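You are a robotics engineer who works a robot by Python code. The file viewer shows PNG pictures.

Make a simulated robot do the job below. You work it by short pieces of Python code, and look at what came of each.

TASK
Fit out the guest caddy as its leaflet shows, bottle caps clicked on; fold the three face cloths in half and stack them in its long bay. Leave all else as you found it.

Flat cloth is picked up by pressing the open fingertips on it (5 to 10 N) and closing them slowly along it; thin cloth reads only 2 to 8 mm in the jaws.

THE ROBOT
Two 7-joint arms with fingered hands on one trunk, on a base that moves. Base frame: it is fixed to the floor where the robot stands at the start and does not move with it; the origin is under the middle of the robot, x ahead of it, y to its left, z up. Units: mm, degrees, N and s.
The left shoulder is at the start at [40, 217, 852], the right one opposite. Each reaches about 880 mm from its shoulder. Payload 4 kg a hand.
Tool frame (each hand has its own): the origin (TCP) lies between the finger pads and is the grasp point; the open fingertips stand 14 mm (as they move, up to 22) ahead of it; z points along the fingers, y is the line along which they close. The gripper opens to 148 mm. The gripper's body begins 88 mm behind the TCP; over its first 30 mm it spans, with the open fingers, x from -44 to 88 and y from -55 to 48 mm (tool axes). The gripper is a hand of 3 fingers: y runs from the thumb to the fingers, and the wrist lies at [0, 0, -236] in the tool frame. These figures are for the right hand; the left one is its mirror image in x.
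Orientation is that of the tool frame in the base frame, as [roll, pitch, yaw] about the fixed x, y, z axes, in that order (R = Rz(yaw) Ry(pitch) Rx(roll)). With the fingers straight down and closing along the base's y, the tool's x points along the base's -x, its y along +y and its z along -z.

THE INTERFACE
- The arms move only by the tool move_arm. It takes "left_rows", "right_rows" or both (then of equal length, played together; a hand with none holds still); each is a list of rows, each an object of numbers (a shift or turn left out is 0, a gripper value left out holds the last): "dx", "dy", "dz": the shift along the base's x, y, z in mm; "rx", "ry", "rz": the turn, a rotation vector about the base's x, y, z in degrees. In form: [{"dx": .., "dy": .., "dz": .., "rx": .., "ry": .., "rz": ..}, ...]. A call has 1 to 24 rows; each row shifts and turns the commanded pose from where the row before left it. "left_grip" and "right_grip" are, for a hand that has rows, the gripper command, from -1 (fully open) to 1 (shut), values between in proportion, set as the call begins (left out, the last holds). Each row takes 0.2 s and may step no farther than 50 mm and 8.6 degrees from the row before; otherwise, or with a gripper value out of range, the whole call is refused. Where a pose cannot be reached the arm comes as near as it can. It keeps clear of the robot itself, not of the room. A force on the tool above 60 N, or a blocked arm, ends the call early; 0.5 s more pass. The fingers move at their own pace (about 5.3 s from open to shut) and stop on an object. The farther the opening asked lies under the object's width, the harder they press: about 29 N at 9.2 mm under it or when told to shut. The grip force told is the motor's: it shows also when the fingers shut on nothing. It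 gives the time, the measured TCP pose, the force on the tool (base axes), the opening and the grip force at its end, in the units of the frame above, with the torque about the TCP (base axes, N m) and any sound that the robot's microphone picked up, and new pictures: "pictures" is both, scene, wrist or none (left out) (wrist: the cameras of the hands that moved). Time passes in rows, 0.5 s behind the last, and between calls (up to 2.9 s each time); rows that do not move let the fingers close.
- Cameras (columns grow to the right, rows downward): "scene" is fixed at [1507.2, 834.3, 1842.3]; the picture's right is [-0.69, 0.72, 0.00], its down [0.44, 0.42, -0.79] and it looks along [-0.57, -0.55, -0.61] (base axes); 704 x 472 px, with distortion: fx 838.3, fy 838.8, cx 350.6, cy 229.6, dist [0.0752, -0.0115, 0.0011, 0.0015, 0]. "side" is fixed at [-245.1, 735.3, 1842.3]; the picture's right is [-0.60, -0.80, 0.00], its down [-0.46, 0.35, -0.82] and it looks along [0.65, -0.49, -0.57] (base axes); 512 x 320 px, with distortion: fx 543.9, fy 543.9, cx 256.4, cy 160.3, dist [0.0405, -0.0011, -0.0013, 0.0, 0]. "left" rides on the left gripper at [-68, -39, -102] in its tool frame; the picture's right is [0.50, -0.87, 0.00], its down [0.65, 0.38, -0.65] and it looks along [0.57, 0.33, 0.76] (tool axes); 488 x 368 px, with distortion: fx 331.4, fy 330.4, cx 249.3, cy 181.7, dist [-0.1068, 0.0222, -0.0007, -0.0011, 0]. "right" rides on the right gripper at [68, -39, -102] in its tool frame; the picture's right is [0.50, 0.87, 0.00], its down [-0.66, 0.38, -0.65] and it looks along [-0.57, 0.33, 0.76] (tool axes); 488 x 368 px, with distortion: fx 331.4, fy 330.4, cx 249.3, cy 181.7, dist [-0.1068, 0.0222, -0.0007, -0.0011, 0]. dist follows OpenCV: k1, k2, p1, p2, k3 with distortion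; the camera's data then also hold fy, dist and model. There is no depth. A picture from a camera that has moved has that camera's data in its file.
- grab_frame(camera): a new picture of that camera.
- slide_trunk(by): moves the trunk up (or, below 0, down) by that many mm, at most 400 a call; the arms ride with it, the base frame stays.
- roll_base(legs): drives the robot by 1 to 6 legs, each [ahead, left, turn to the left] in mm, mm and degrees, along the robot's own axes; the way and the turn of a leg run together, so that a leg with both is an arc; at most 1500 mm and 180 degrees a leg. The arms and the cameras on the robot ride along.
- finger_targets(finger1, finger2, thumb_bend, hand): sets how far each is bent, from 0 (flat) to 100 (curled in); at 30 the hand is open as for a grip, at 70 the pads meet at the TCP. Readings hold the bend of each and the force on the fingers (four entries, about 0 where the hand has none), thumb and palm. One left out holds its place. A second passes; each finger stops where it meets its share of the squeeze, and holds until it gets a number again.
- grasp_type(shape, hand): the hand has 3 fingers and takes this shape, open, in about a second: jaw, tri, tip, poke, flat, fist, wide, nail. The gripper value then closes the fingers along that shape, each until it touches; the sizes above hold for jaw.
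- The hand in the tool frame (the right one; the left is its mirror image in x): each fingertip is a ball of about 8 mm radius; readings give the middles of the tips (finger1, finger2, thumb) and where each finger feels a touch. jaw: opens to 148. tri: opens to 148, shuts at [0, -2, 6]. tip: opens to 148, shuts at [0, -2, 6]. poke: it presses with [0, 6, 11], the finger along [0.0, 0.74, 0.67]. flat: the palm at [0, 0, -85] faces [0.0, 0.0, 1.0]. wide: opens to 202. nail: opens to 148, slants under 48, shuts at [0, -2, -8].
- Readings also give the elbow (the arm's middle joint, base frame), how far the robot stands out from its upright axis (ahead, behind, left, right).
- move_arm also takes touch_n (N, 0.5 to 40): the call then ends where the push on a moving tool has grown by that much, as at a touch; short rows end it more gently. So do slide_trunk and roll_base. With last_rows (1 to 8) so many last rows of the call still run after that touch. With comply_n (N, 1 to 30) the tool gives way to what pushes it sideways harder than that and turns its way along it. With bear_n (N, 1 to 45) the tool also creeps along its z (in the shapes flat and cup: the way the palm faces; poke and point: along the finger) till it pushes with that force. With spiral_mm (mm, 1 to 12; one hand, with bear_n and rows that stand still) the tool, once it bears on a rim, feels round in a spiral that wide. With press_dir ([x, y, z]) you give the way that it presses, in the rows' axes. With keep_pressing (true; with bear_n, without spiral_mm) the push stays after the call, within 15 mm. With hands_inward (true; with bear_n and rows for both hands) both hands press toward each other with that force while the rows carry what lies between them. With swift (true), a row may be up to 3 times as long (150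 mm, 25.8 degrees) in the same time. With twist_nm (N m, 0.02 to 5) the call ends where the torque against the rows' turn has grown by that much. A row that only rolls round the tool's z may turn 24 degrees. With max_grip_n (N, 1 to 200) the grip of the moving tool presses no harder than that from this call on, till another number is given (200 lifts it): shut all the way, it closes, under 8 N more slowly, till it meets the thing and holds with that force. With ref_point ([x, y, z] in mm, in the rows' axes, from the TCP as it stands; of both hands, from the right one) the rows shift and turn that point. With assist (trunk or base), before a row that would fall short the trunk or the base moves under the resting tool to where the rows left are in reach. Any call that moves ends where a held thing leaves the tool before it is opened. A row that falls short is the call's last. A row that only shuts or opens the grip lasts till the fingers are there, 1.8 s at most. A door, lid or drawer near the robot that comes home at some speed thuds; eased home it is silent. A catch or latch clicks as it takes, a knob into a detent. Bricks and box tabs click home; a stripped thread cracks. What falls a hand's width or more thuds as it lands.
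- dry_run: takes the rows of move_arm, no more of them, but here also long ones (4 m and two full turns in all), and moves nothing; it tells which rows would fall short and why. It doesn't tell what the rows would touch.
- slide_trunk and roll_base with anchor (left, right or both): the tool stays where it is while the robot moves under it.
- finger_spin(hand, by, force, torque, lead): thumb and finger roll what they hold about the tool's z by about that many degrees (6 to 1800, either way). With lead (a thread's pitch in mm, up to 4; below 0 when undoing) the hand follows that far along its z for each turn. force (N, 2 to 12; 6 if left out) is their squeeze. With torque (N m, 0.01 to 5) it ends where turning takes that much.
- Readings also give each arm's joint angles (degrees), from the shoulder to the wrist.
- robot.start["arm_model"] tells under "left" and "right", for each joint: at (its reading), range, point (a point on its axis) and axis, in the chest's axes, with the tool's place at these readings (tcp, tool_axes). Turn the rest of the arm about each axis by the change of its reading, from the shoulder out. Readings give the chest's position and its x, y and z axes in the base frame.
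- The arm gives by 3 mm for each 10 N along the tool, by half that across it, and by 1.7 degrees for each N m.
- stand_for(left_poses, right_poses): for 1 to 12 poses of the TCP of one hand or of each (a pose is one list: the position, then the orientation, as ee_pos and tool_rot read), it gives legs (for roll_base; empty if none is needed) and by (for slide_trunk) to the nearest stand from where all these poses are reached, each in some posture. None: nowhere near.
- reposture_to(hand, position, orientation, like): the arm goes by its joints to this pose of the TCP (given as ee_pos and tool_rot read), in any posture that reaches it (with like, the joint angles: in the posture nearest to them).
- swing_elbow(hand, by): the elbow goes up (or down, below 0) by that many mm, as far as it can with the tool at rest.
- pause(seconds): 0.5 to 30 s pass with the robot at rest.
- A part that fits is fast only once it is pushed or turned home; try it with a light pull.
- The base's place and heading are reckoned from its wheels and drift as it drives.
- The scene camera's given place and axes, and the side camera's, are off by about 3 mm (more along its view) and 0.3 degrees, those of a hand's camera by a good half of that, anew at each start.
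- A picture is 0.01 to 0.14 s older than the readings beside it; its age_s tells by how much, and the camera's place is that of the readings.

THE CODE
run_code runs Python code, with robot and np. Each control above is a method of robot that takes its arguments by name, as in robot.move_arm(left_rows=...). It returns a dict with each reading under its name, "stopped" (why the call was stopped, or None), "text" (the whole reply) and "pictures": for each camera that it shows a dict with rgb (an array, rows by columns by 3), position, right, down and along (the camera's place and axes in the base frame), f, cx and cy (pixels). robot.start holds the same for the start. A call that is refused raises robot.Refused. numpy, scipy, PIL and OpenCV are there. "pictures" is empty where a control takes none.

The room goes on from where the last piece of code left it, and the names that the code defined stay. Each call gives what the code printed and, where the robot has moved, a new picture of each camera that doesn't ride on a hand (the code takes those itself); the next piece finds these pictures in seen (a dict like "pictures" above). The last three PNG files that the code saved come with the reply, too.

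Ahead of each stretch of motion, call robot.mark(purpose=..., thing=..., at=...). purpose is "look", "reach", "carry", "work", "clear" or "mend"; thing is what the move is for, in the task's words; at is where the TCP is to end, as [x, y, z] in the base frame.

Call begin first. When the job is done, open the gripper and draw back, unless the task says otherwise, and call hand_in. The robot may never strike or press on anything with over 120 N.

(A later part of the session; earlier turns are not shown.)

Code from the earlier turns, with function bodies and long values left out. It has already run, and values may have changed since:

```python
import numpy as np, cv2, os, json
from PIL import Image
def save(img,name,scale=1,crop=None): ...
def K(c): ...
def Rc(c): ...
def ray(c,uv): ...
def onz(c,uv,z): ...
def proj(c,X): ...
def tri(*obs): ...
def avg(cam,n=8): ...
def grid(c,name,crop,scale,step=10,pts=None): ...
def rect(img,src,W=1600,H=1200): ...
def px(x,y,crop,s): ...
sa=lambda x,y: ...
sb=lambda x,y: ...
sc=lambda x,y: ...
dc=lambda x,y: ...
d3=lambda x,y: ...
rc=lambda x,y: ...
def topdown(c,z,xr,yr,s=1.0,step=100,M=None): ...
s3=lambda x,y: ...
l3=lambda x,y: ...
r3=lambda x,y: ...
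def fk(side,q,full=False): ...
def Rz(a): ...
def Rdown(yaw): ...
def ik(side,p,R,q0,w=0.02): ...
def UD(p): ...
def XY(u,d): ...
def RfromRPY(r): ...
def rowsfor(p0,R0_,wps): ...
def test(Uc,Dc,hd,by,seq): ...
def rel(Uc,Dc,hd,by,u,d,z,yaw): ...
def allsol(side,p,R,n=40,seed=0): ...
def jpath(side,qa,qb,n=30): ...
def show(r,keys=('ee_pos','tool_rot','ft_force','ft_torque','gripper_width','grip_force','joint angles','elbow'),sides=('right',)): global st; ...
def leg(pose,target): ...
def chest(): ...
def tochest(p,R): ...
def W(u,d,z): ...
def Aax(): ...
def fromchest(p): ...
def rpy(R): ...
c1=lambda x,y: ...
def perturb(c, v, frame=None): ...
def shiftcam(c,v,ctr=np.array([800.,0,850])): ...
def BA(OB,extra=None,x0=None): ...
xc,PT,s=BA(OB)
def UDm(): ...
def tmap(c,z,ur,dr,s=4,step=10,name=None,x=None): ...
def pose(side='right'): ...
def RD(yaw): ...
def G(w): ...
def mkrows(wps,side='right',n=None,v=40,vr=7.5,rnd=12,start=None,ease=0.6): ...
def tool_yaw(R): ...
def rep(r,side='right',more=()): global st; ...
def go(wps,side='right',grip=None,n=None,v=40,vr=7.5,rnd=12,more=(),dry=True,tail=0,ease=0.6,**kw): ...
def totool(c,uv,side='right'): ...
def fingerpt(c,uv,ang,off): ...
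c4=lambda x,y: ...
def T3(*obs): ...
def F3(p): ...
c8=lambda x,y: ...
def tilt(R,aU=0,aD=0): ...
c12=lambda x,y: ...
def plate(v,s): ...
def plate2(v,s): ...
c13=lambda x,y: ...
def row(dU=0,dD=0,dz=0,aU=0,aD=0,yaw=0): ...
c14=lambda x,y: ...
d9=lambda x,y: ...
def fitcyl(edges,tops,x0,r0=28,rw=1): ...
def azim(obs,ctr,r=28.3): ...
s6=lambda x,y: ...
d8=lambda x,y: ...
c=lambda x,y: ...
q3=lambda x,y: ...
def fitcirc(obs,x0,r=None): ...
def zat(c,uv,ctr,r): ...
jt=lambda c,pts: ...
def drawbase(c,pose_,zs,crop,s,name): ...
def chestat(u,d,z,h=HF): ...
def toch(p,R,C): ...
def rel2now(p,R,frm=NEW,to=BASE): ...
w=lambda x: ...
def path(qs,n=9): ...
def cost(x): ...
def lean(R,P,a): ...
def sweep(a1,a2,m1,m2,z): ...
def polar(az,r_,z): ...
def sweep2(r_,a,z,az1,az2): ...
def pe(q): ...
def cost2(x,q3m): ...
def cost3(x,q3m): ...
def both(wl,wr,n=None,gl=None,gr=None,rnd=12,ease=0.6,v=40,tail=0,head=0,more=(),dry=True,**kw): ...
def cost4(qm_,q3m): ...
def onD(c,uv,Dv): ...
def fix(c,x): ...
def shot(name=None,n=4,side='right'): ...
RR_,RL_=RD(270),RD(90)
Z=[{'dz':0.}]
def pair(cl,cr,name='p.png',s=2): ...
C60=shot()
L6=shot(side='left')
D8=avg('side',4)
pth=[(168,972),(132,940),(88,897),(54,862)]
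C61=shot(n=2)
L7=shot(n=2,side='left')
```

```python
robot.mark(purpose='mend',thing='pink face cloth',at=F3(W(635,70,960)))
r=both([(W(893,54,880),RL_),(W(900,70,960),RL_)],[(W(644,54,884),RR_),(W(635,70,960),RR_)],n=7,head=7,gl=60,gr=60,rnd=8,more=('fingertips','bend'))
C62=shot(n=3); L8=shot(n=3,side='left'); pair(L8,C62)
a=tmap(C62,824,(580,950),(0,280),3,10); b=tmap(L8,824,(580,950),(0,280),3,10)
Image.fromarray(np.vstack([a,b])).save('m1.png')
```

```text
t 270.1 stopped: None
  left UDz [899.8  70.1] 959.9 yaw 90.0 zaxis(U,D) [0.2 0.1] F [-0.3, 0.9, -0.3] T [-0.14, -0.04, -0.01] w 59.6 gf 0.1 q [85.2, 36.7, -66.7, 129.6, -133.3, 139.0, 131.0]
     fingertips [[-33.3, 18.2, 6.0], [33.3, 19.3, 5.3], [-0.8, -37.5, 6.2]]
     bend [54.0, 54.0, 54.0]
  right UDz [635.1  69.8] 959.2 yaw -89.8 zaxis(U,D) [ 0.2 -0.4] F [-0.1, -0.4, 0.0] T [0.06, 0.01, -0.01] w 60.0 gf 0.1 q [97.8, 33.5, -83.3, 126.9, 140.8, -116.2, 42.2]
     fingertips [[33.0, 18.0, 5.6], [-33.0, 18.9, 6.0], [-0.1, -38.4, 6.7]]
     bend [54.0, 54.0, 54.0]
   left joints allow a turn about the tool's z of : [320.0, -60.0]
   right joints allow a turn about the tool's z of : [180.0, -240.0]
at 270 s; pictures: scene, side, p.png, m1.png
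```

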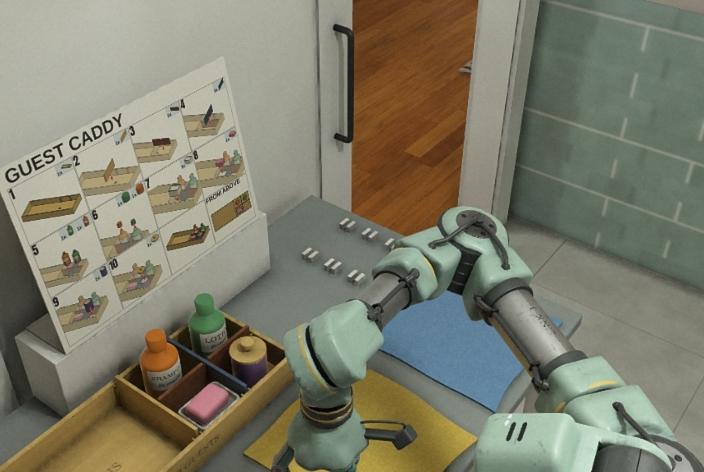

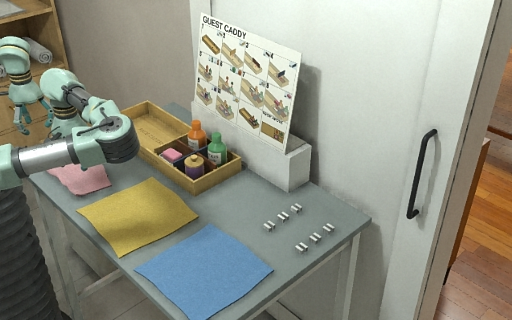

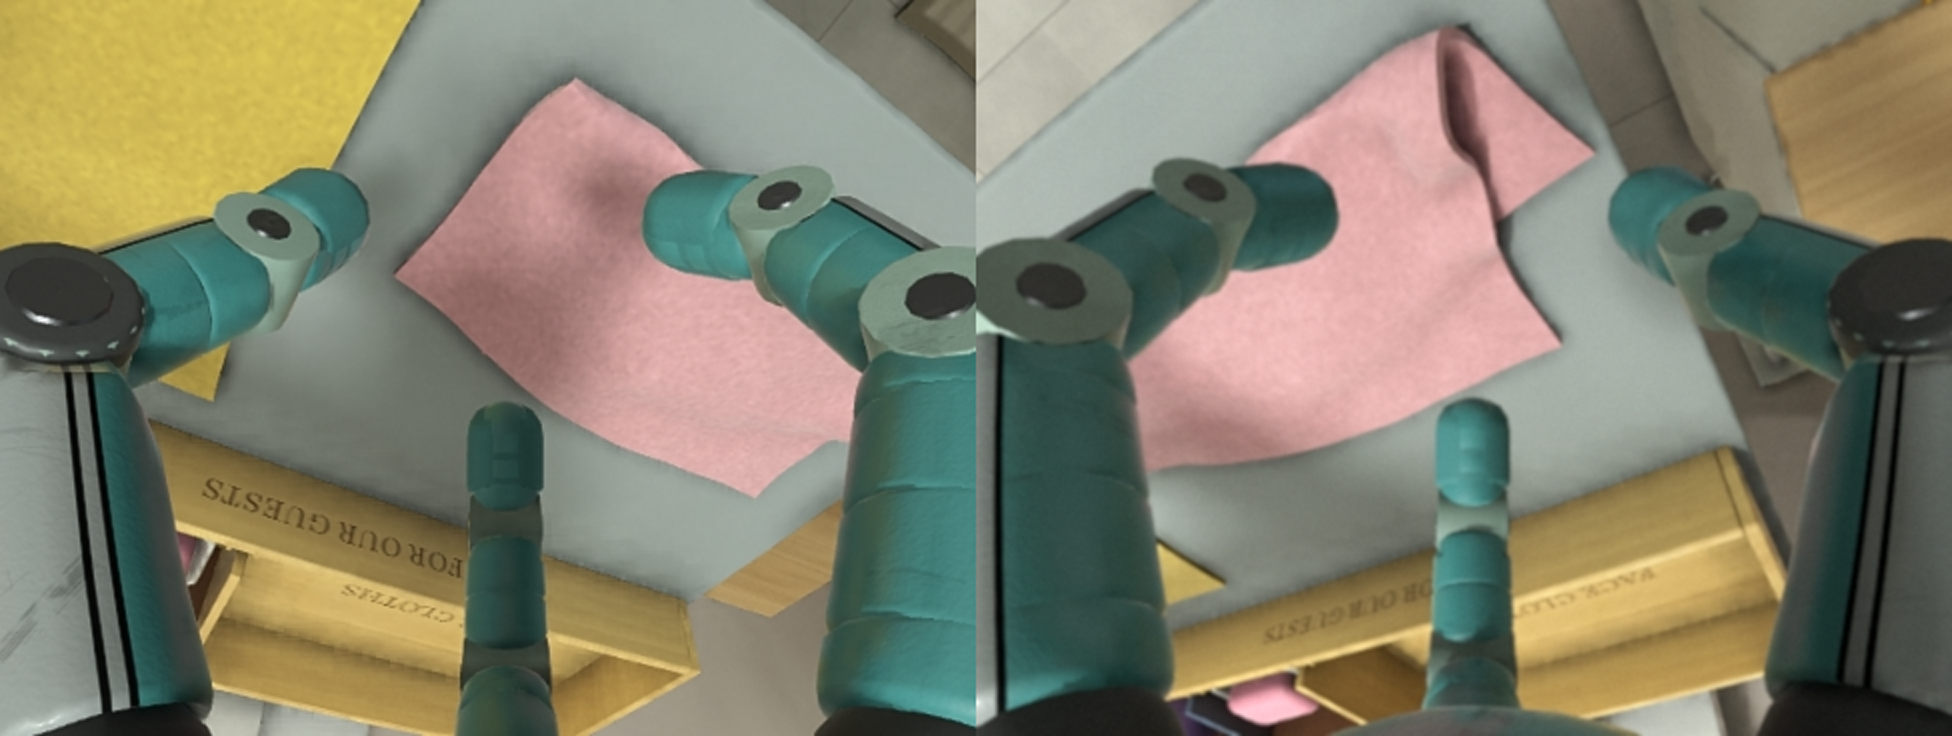

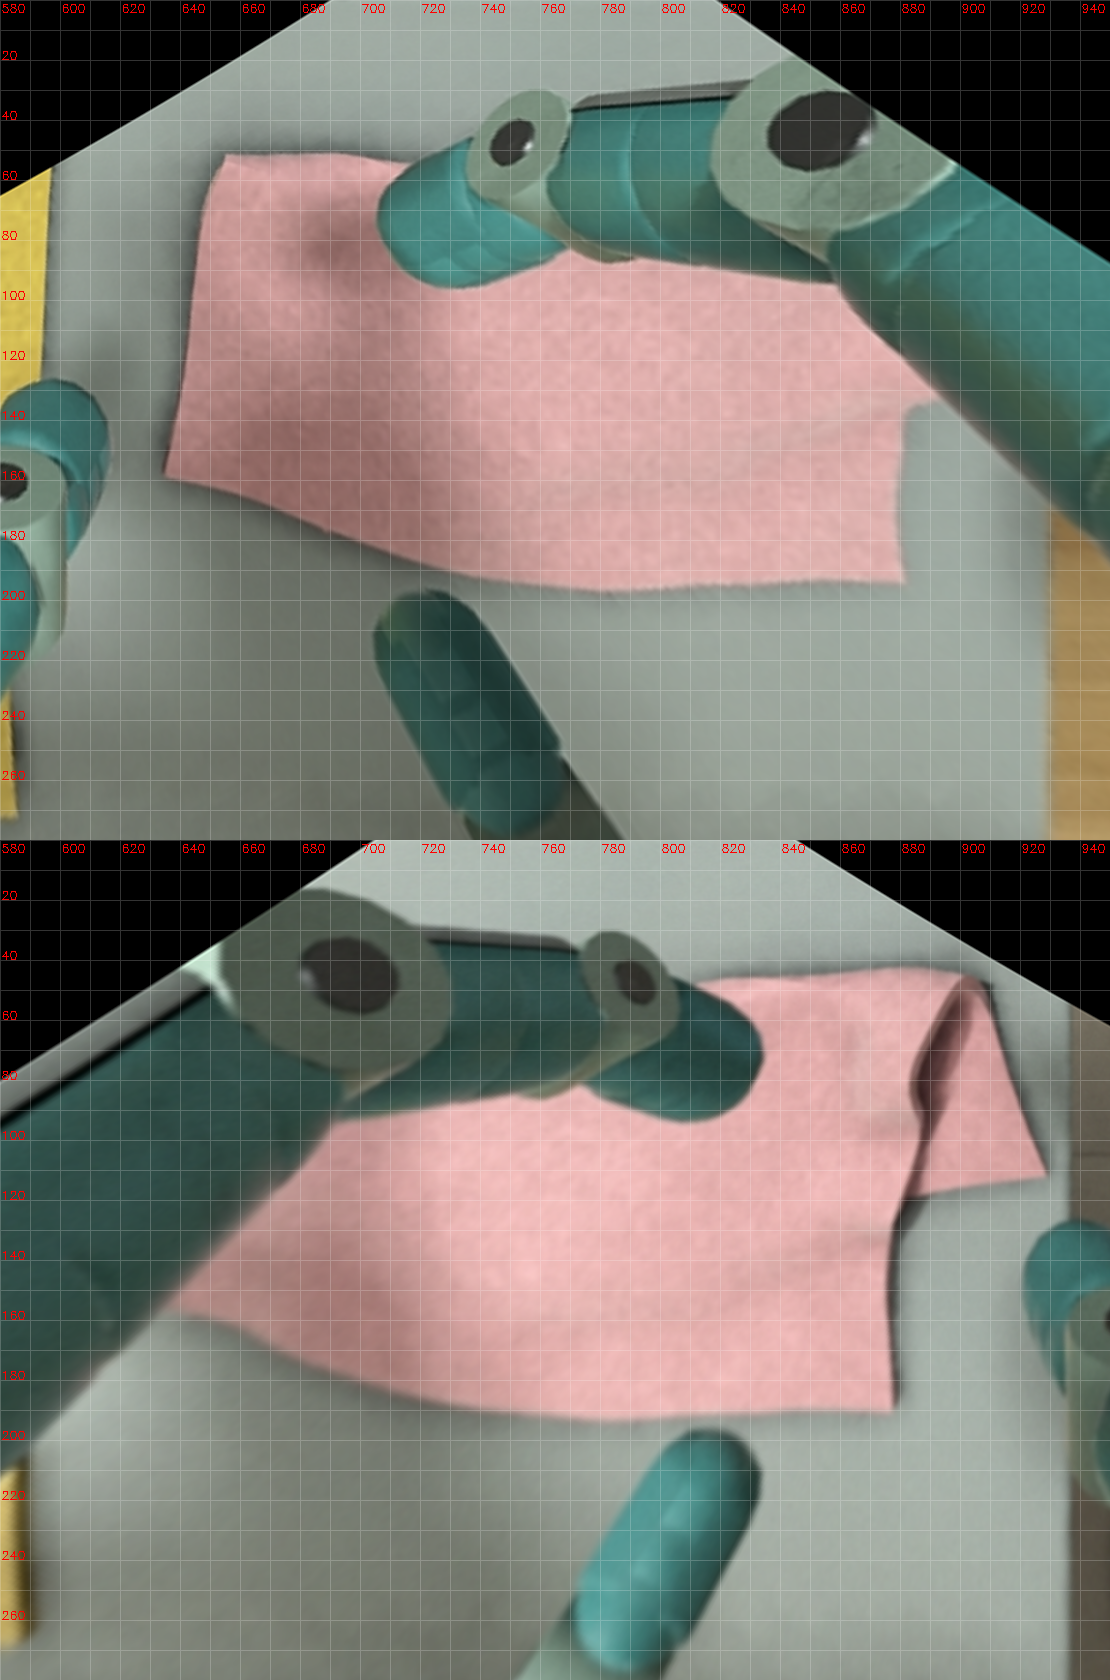

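```python
C62=shot(n=16); L8=shot(n=16,side='left'); D9=avg('side',12); D9['id']='D'
def relief(c,z,ur,dr,s,sg=2.0,bg=16,gain=9):
    im=tmap(c,z,ur,dr,s,0).astype(float); g=im.mean(2); m=((im[...,0]-im[...,1])>12).astype(float)
    f=lambda a,k:cv2.GaussianBlur(a*m,(0,0),k*s)/(cv2.GaussianBlur(m,(0,0),k*s)+1e-6)
    h=np.clip(128+gain*(f(g,sg)-f(g,bg))*m,0,255).astype(np.uint8); out=np.dstack([h]*3); out[m==0]=im[m==0]
    for u in range(int(np.ceil(ur[0]/20)*20),ur[1],20): cv2.putText(out,str(u),(int((u-ur[0])*s),12),0,0.4,(255,0,0),1); cv2.line(out,(int((u-ur[0])*s),0),(int((u-ur[0])*s),20),(255,0,0),1)
    for d in range(int(np.ceil(dr[0]/20)*20),dr[1],20): cv2.putText(out,str(d),(1,int((d-dr[0])*s)),0,0.4,(255,0,0),1); cv2.line(out,(0,int((d-dr[0])*s)),(40,int((d-dr[0])*s)),(255,0,0),1)
    return out
Image.fromarray(np.vstack([relief(C62,826,(600,950),(30,220),3.5),relief(L8,826,(600,950),(30,220),3.5)])).save('m1.png')
grid(D9,'g1.png',(35,140,135,215),10)
```

```text
at 270 s; pictures: m1.png, g1.png
```

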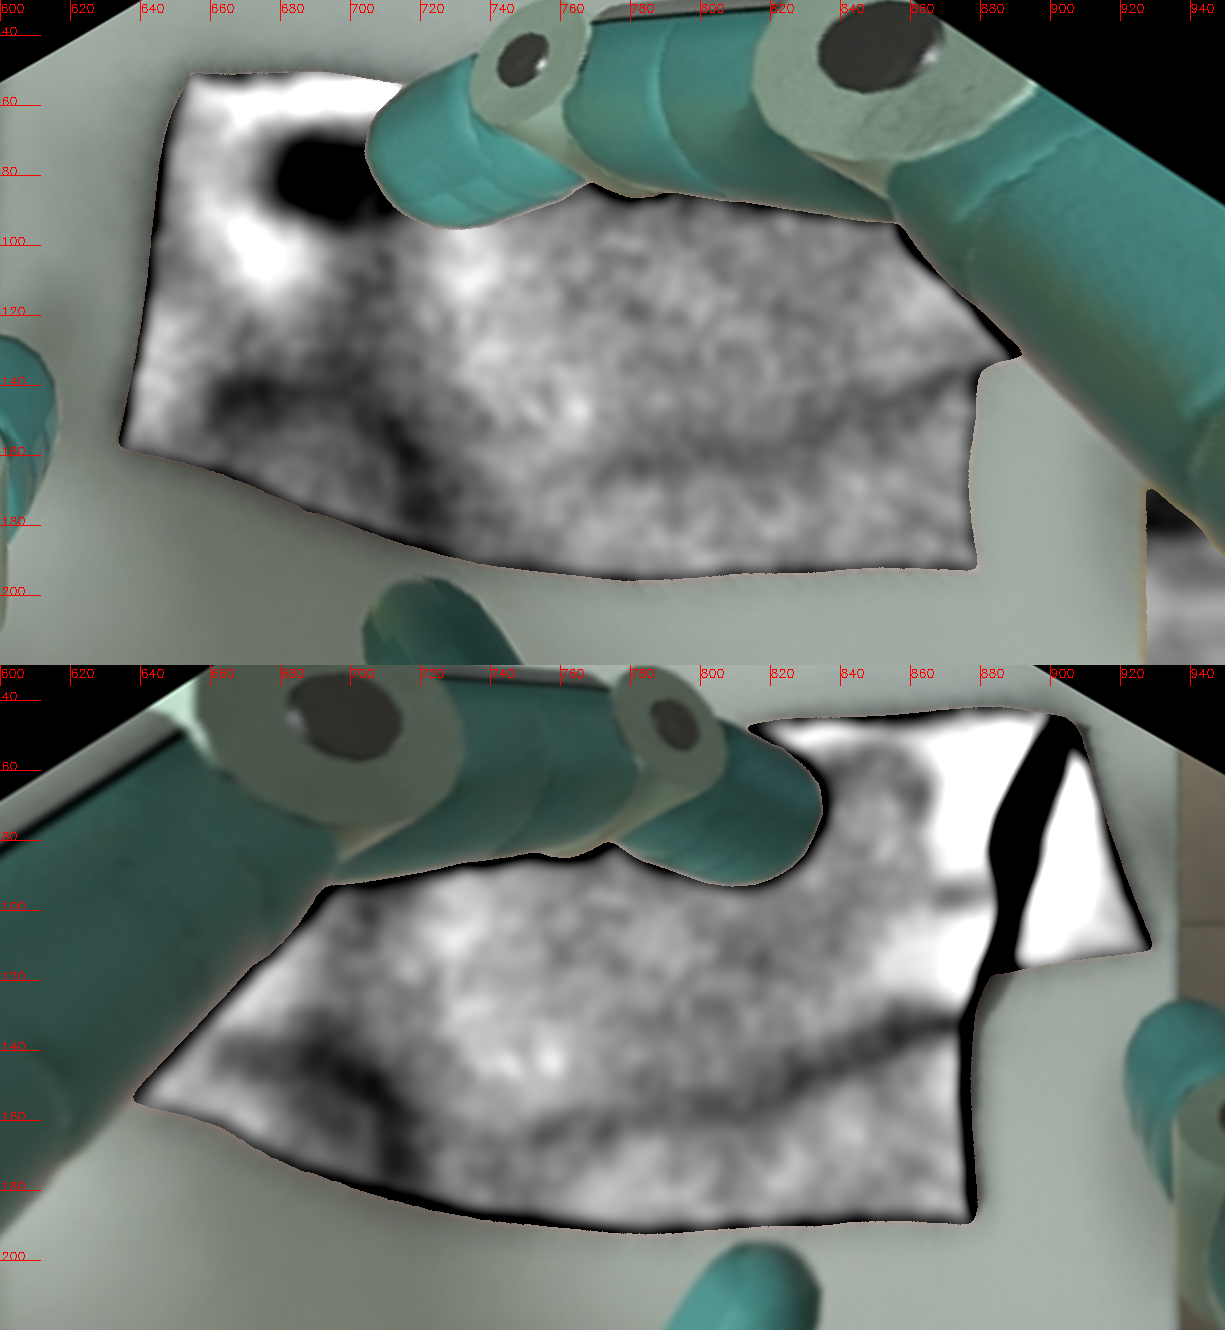

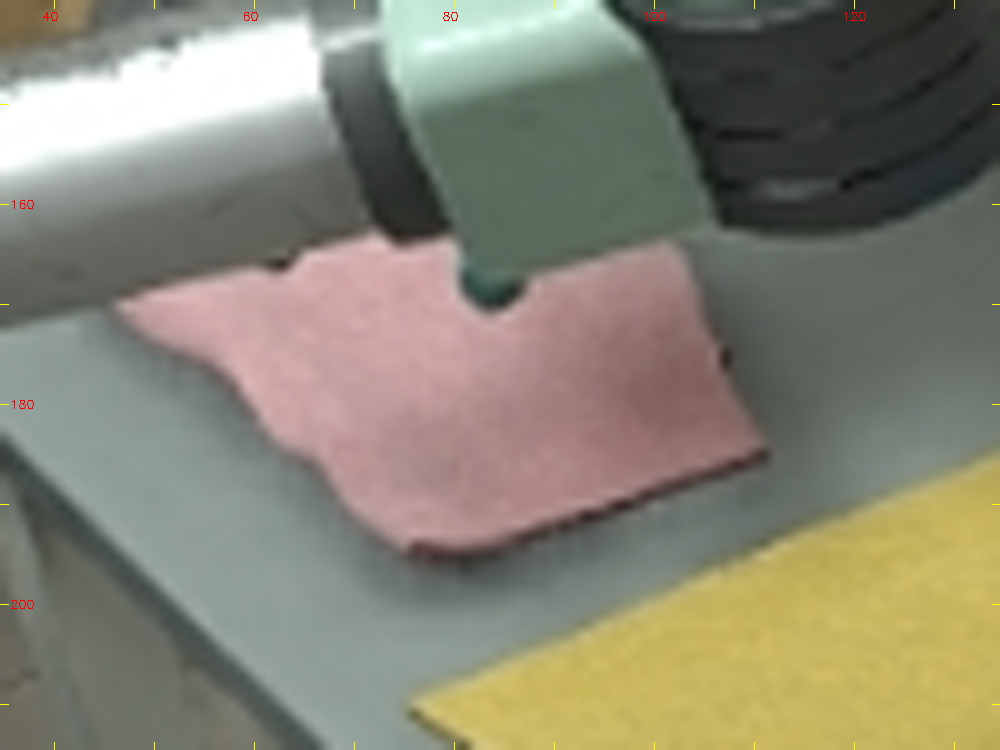

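```python
a=tmap(C62,823,(300,640),(0,300),3,10); b=tmap(D9,823,(300,640),(0,300),3,10)
Image.fromarray(np.hstack([a,b])).save('m1.png')
def dryb(wl,wr,n=24,rnd=0):
    t=robot.dry_run(left_rows=mkrows(wl,'left',n,rnd=rnd),right_rows=mkrows(wr,'right',n,rnd=rnd))['text']
    return [l[:260] for l in t.split('\n') if 'fingertips' not in l]
RR3,RL3=RD(330),RD(30)
for du in (0,100,150):
    print(du,dryb([(W(570+du,146,900),RL3),(W(570+du,146,837),RL3),(W(547+du,146,837),RL3),(W(547+du,146,1010),RL3)],[(W(354+du,135,900),RR3),(W(354+du,135,837),RR3),(W(377+du,135,837),RR3),(W(377+du,135,1010),RR3)]))
for tl in (22,28,34):
  for hs in (85,):
    T=lambda R_,a:tilt(R_,0,a)
    print(tl,dryb([(W(771+hs,150,1010),RL3),(W(771+hs,460,1010),T(RL3,tl)),(W(771+hs,465,950),T(RL3,tl)),(W(771+hs,350,855),T(RL3,12))],[(W(771-hs,150,1010),RR3),(W(771-hs,460,1010),T(RR3,tl)),(W(771-hs,465,950),T(RR3,tl)),(W(771-hs,350,855),T(RR3,12))]))
```

```text
0 ['every row is in reach']
100 ['every row is in reach']
150 ['every row is in reach']
22 ['right hand would fall short: row 18 (row 18: the arm is stretched; short by 19.0 mm and 1.0 degrees; another posture of the arm reaches the last pose; with assist the robot looks for a place from which the rows are in reach)']
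28 ['every row is in reach']
34 ['every row is in reach']
at 270 s; pictures: scene, side
```

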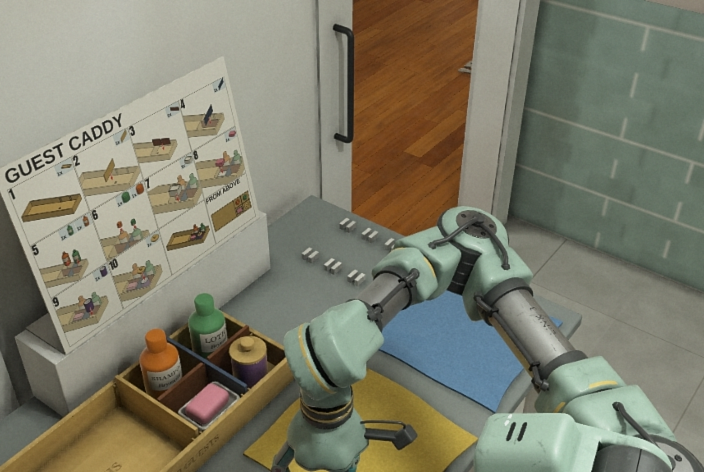

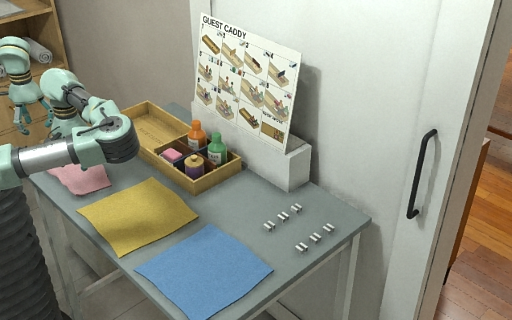

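```python
RRy,RLy=RD(330-2.6),RD(30-2.6)
robot.mark(purpose='reach',thing='yellow face cloth',at=F3(W(354,135,837)))
r=both([(W(570,146,940),RLy)],[(W(354,135,940),RRy)],n=12,gl=48,gr=48,more=('elbow',))
C63=shot(n=3); L9=shot(n=3,side='left'); pair(L9,C63)
a=tmap(C63,823,(300,640),(-10,300),3,10); b=tmap(L9,823,(300,640),(-10,300),3,10)
Image.fromarray(np.hstack([a,b])).save('m1.png')
```

```text
t 273.9 stopped: None
  left UDz [569.1 146. ] 939.7 yaw 27.5 zaxis(U,D) [ 0.1 -0.2] F [-0.6, 0.7, -0.5] T [-0.12, -0.09, 0.0] w 47.6 gf 0.1 q [94.2, -14.9, -84.1, 69.0, -128.0, 118.2, 72.3]
     elbow [1283.0, 409.0, 1149.0]
  right UDz [353.3 135.3] 940.6 yaw -32.6 zaxis(U,D) [-0.1  0.1] F [-0.4, -0.4, 0.2] T [0.06, -0.06, 0.01] w 47.2 gf 0.1 q [73.6, 65.3, -56.5, 107.4, 143.4, -141.2, -53.4]
     elbow [635.0, 503.0, 1087.0]
   left joints allow a turn about the tool's z of : [250.0, -120.0]
   right joints allow a turn about the tool's z of : [250.0, -130.0]
at 274 s; pictures: scene, side, p.png
```

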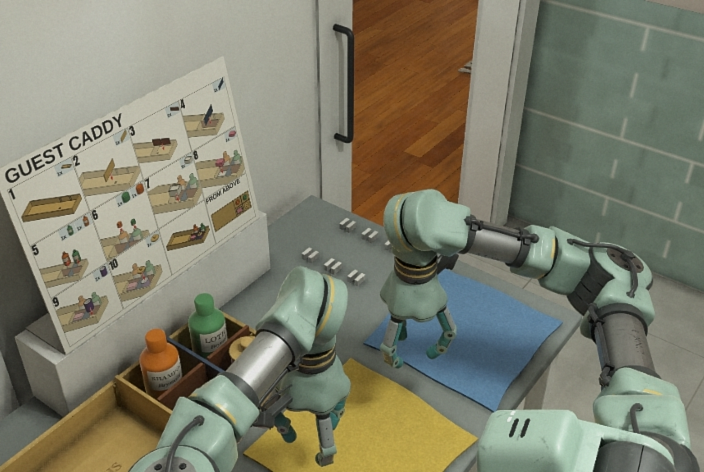

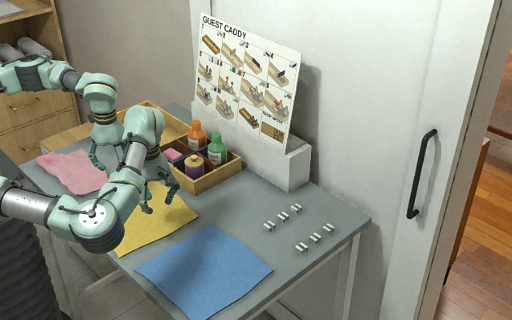

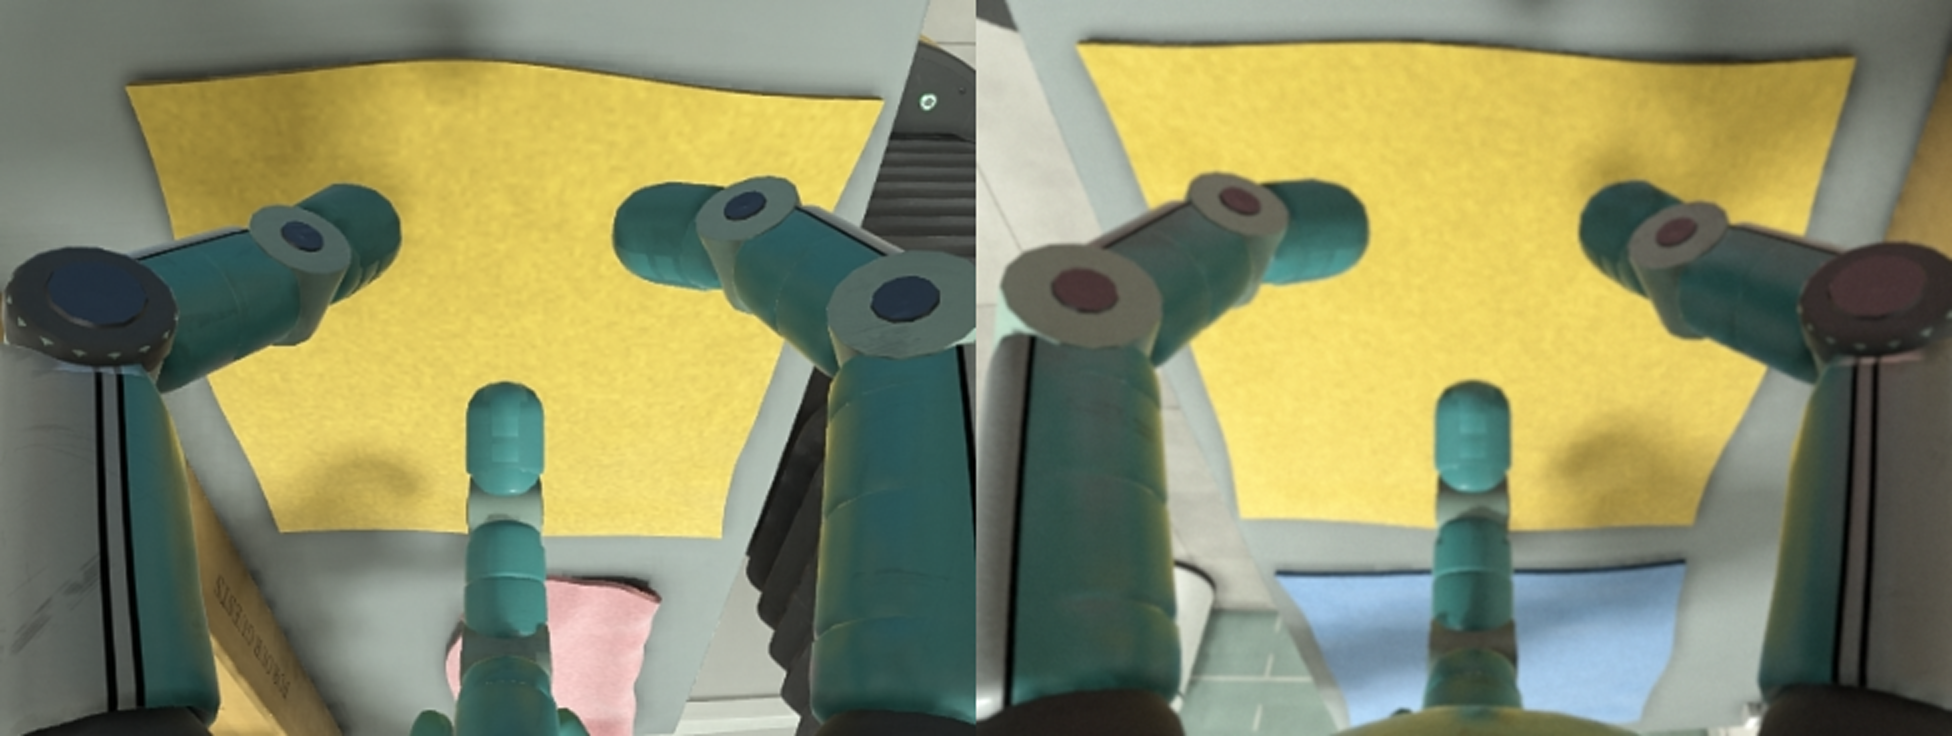

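```python
def P2(c,uv,z):
    o,d=ray(fix(c,xc),uv); return UD(o+d*(z-o[2])/d[2])
def RP(c,x,y,z=823.5): return P2(c,((x+.5)/2-.5,(y+.5)/2-.5),z)
def LP(c,x,y,z=823.5): return P2(c,((x-976+.5)/2-.5,(y+.5)/2-.5),z)
print('R near',[RP(C63,*p) for p in[(126,87),(882,101),(400,63),(505,64),(610,74)]],'far',[RP(C63,*p) for p in[(281,531),(721,538)]])
print('L near',[LP(L9,*p) for p in[(1077,44),(1855,58),(1370,44),(1472,47),(1580,58)]],'far',[LP(L9,*p) for p in[(1240,518),(1692,524)]])
a=tmap(C63,823.5,(300,620),(-10,300),3,10); b=tmap(L9,823.5,(300,620),(-10,300),3,10)
Image.fromarray(np.hstack([a,b])).save('m1.png')
```

```text
R near [array([336.9, 260.1]), array([352.6,   6.4]), array([336. , 167.2]), array([338. , 133.8]), array([342.4, 100. ])] far [array([586., 272.]), array([604.5,  18.5])]
L near [array([600.6,  18.3]), array([585.3, 269.2]), array([593.3, 113.1]), array([590.8, 145. ]), array([586.2, 179.1])] far [array([351.4,   4. ]), array([335.7, 256.6])]
at 274 s; pictures: m1.png
```

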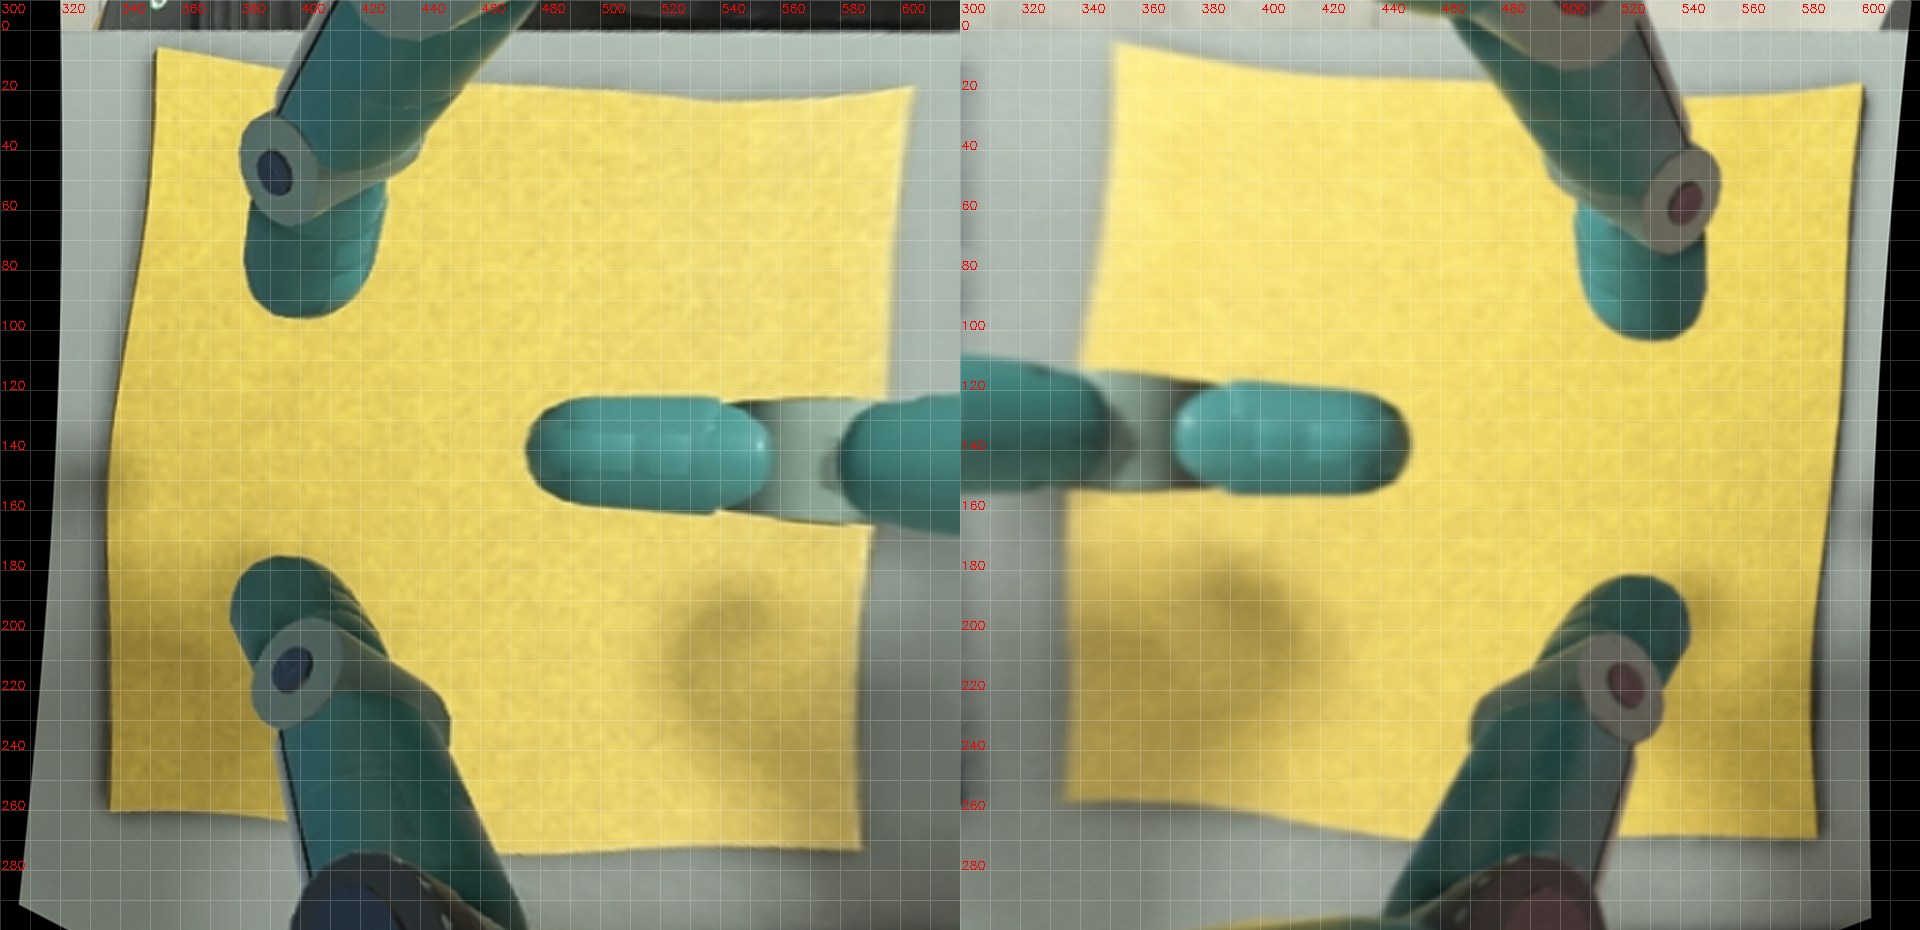

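```python
robot.mark(purpose='reach',thing='yellow face cloth',at=F3(W(362,135.5,837)))
r=both([(W(568,146,841),RLy)],[(W(362,135.5,841),RRy)],n=5,ease=0.7)
r=rep(robot.move_arm(left_rows=Z*5,right_rows=Z*5,bear_n=9),'both',more=('fingertips',))
C64=shot(n=1); L10=shot(n=1,side='left'); pair(L10,C64,'p0.png')
robot.mark(purpose='work',thing='yellow face cloth',at=F3(W(383.5,136.5,837)))
k=21.5/8
r=rep(robot.move_arm(left_rows=[row(dU=-k,dD=-k*.045)]*8+Z*3,right_rows=[row(dU=k,dD=k*.045)]*8+Z*3,left_grip=G(1),right_grip=G(1),max_grip_n=16,bear_n=9),'both',more=('fingertips','bend'))
C65=shot(n=1); L11=shot(n=1,side='left'); pair(L11,C65)
```

```text
t 275.4 stopped: None
  left UDz [567.8 145.7] 840.7 yaw 27.4 zaxis(U,D) [ 0.2 -0.1] F [0.2, 0.5, 0.1] T [-0.08, 0.05, 0.01] w 47.6 gf 0.1 q [83.5, -14.9, -89.1, 69.1, -132.3, 109.8, 76.5]
  right UDz [361.4 135.2] 841.5 yaw -32.6 zaxis(U,D) [-0.1  0.1] F [-0.2, 0.2, 0.6] T [-0.04, -0.02, 0.01] w 47.2 gf 0.2 q [54.0, 63.1, -48.9, 108.7, 123.1, -128.0, -63.9]
   left joints allow a turn about the tool's z of : [250.0, -110.0]
   right joints allow a turn about the tool's z of : [250.0, -130.0]
t 277.1 stopped: None
  left UDz [567.7 145.9] 836.7 yaw 27.4 zaxis(U,D) [-0. -0.] F [-0.3, 0.3, 10.3] T [-0.11, -0.01, -0.01] w 48.8 gf 0.0 q [83.0, -15.0, -89.3, 68.5, -132.5, 109.2, 76.4]
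     fingertips [[-27.6, 15.8, 5.9], [27.5, 15.7, 6.4], [0.0, -31.2, 5.2]]
  right UDz [361.5 135.5] 837.3 yaw -32.7 zaxis(U,D) [-0.   0.2] F [-1.2, 0.3, 8.5] T [0.09, -0.01, 0.02] w 48.4 gf 0.1 q [53.2, 62.8, -48.6, 108.2, 122.0, -127.4, -64.7]
     fingertips [[28.0, 15.8, 5.9], [-26.5, 15.8, 4.9], [0.0, -31.3, 5.9]]
   left_mean force : [-0.29, 0.78, 6.45]
   right_mean force : [-0.8, -0.14, 6.19]
   left joints allow a turn about the tool's z of : [250.0, -110.0]
   right joints allow a turn about the tool's z of : [250.0, -130.0]
t 279.9 stopped: None
  left UDz [545.5 144.9] 834.3 yaw 27.4 zaxis(U,D) [ 0.2 -0.1] F [-1.0, -0.8, 3.8] T [-0.17, -0.01, 0.03] w 24.0 gf 15.4 q [83.0, -19.1, -89.6, 62.6, -132.1, 108.6, 75.0]
     fingertips [[-15.5, 9.1, 2.1], [3.1, 2.5, 1.8], [0.2, -15.9, 3.1]]
     bend [66.0, 73.0, 63.0]
  right UDz [384.  137.9] 836.1 yaw -32.8 zaxis(U,D) [0.3 0.3] F [1.4, -1.3, 7.0] T [-0.08, -0.07, -0.03] w 17.2 gf 15.3 q [54.7, 60.9, -50.6, 110.0, 122.1, -127.6, -60.6]
     fingertips [[14.2, 6.6, 0.4], [-5.5, 4.7, 5.3], [0.4, -11.5, 3.5]]
     bend [68.0, 70.0, 66.0]
   left_mean force : [0.6, 0.15, 6.97]
   right_mean force : [-0.01, -0.33, 7.91]
   left joints allow a turn about the tool's z of : [250.0, -110.0]
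   right joints allow a turn about the tool's z of : [240.0, -130.0]
at 280 s; pictures: scene, side, p0.png, p.png
```

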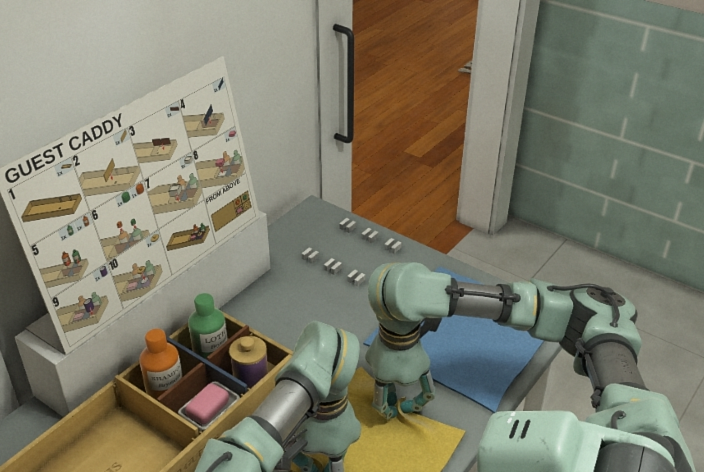

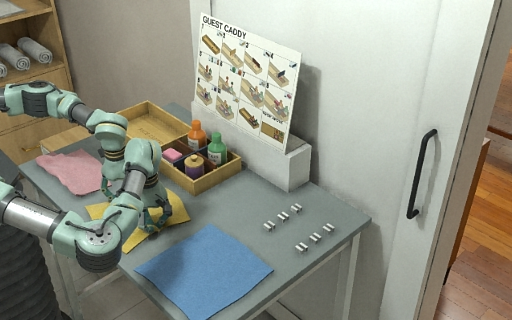

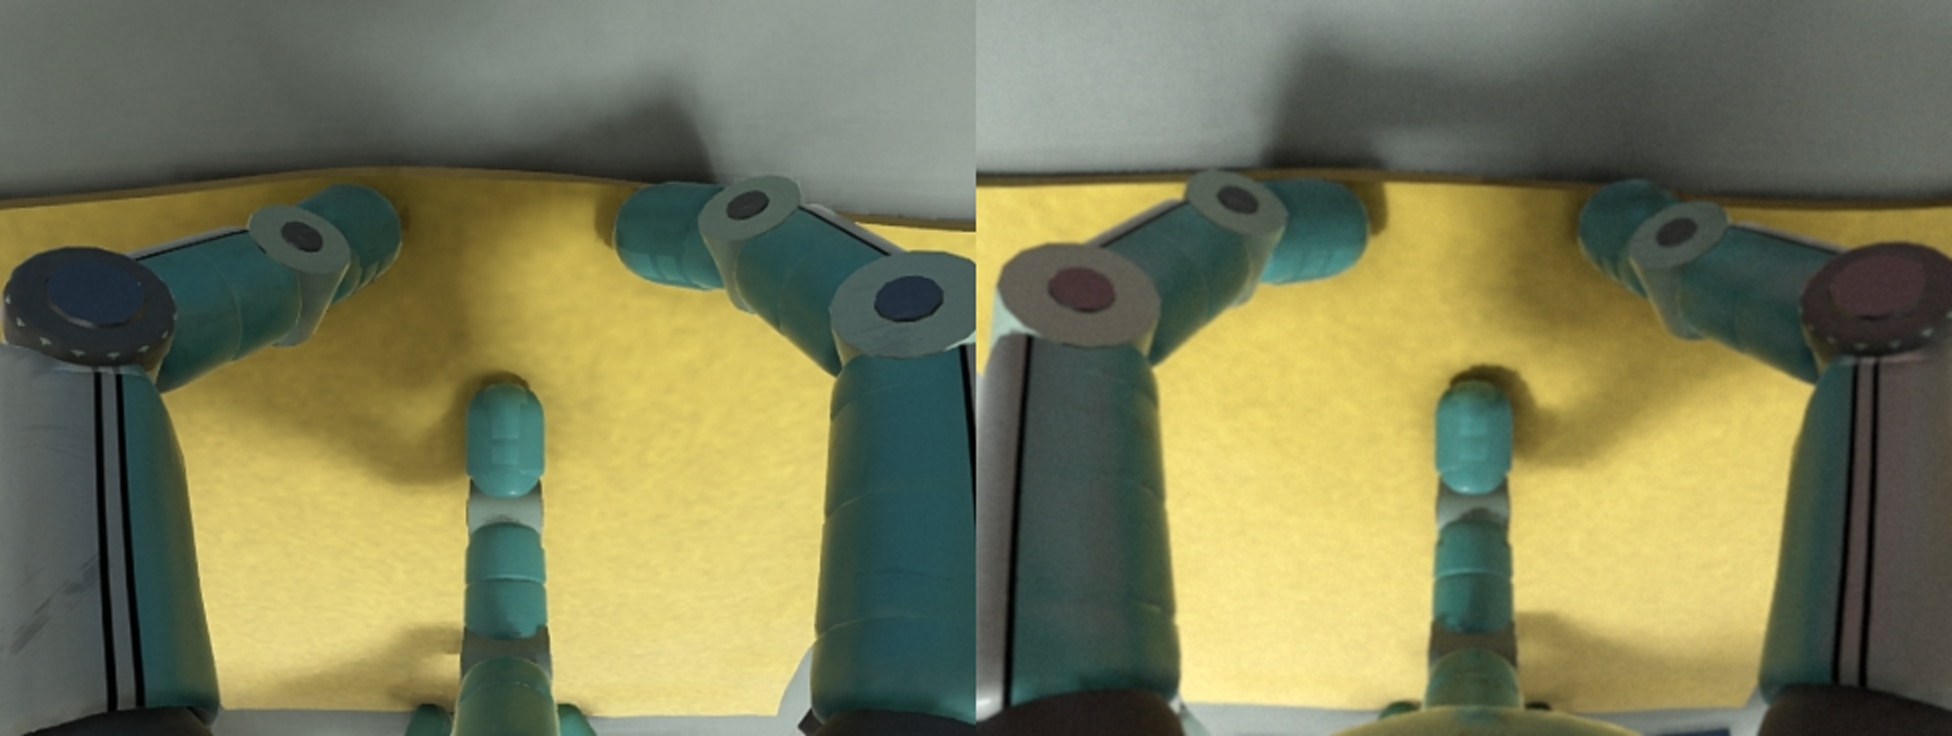

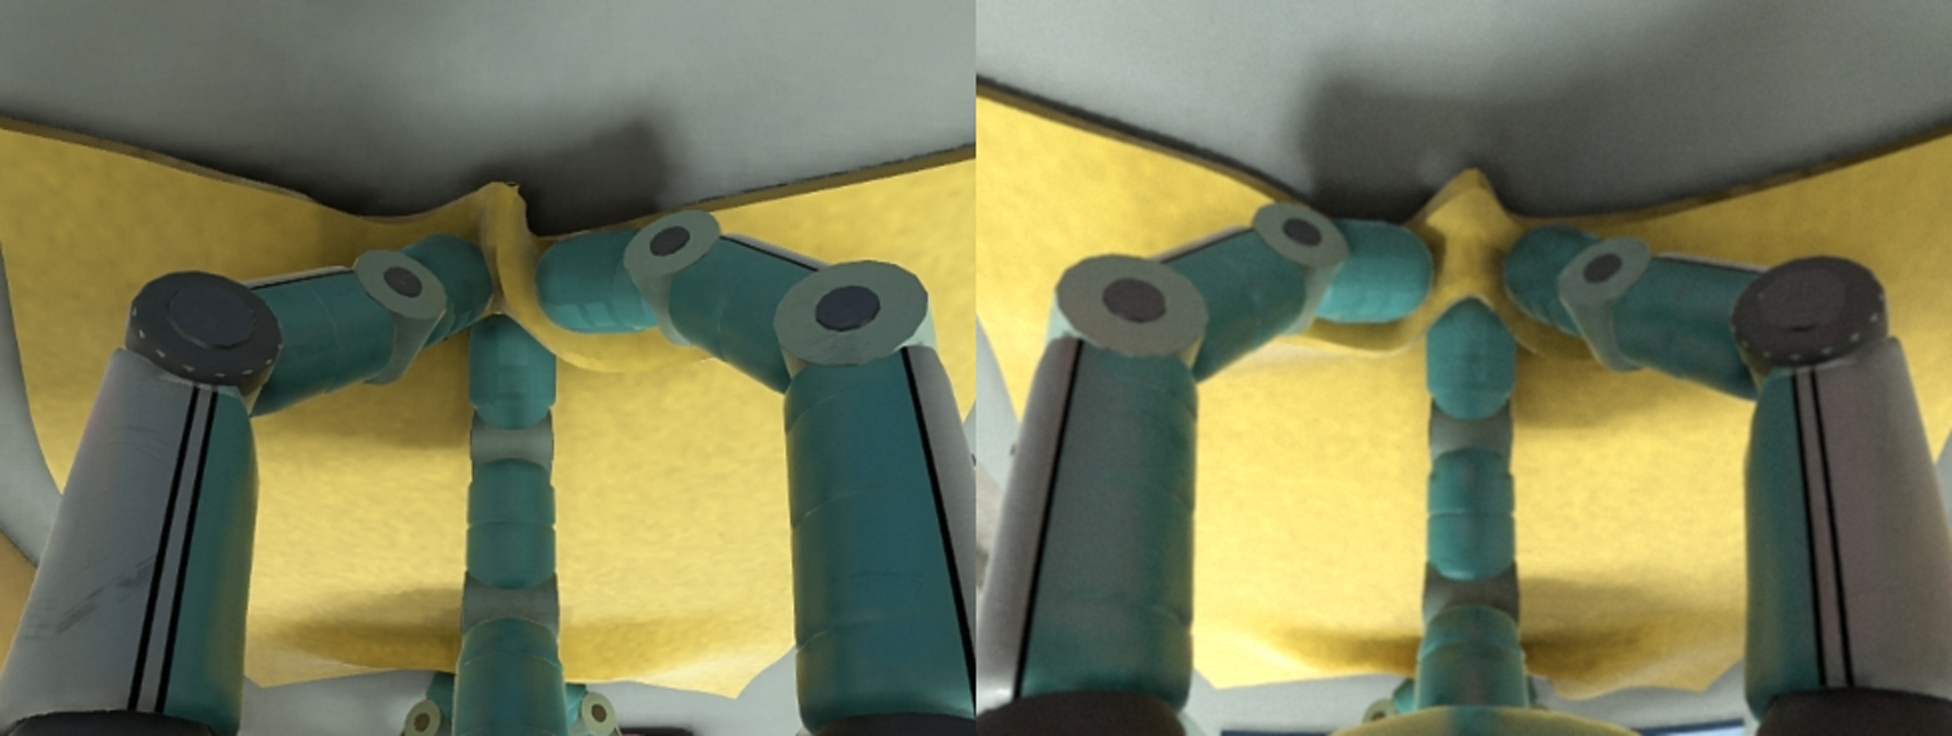

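```python
robot.mark(purpose='work',thing='yellow face cloth',at=F3(W(384,137,886)))
r=both([(W(545.5,145,885),RLy)],[(W(384,137.5,886),RRy)],n=5,head=1,gl=1,gr=1,max_grip_n=21,more=('fingertips','bend'))
C66=shot(n=1); L12=shot(n=1,side='left'); pair(L12,C66)
a=tmap(C66,823.5,(300,620),(-10,300),3,10); b=tmap(L12,823.5,(300,620),(-10,300),3,10)
Image.fromarray(np.hstack([a,b])).save('m1.png')
```

```text
t 281.7 stopped: None
  left UDz [545.9 144.5] 883.1 yaw 27.4 zaxis(U,D) [-0.2  0.1] F [-2.5, 0.7, -0.8] T [-0.16, -0.06, 0.01] w 17.6 gf 20.9 q [88.5, -18.4, -87.4, 64.7, -129.4, 112.0, 74.6]
     fingertips [[-14.6, 9.5, 3.1], [2.6, 1.5, 4.3], [0.2, -15.1, 3.4]]
     bend [66.0, 72.0, 65.0]
  right UDz [384.  136.4] 883.1 yaw -32.7 zaxis(U,D) [ 0.1 -0.3] F [1.6, 0.1, 0.1] T [0.0, -0.07, -0.02] w 11.2 gf 21.0 q [64.7, 62.2, -55.4, 110.6, 132.1, -133.0, -55.0]
     fingertips [[12.3, 7.0, 1.1], [-6.6, 6.1, 6.0], [0.4, -9.9, 5.3]]
     bend [69.0, 70.0, 68.0]
   left joints allow a turn about the tool's z of : [250.0, -110.0]
   right joints allow a turn about the tool's z of : [240.0, -130.0]
at 282 s; pictures: scene, side, p.png, m1.png
```

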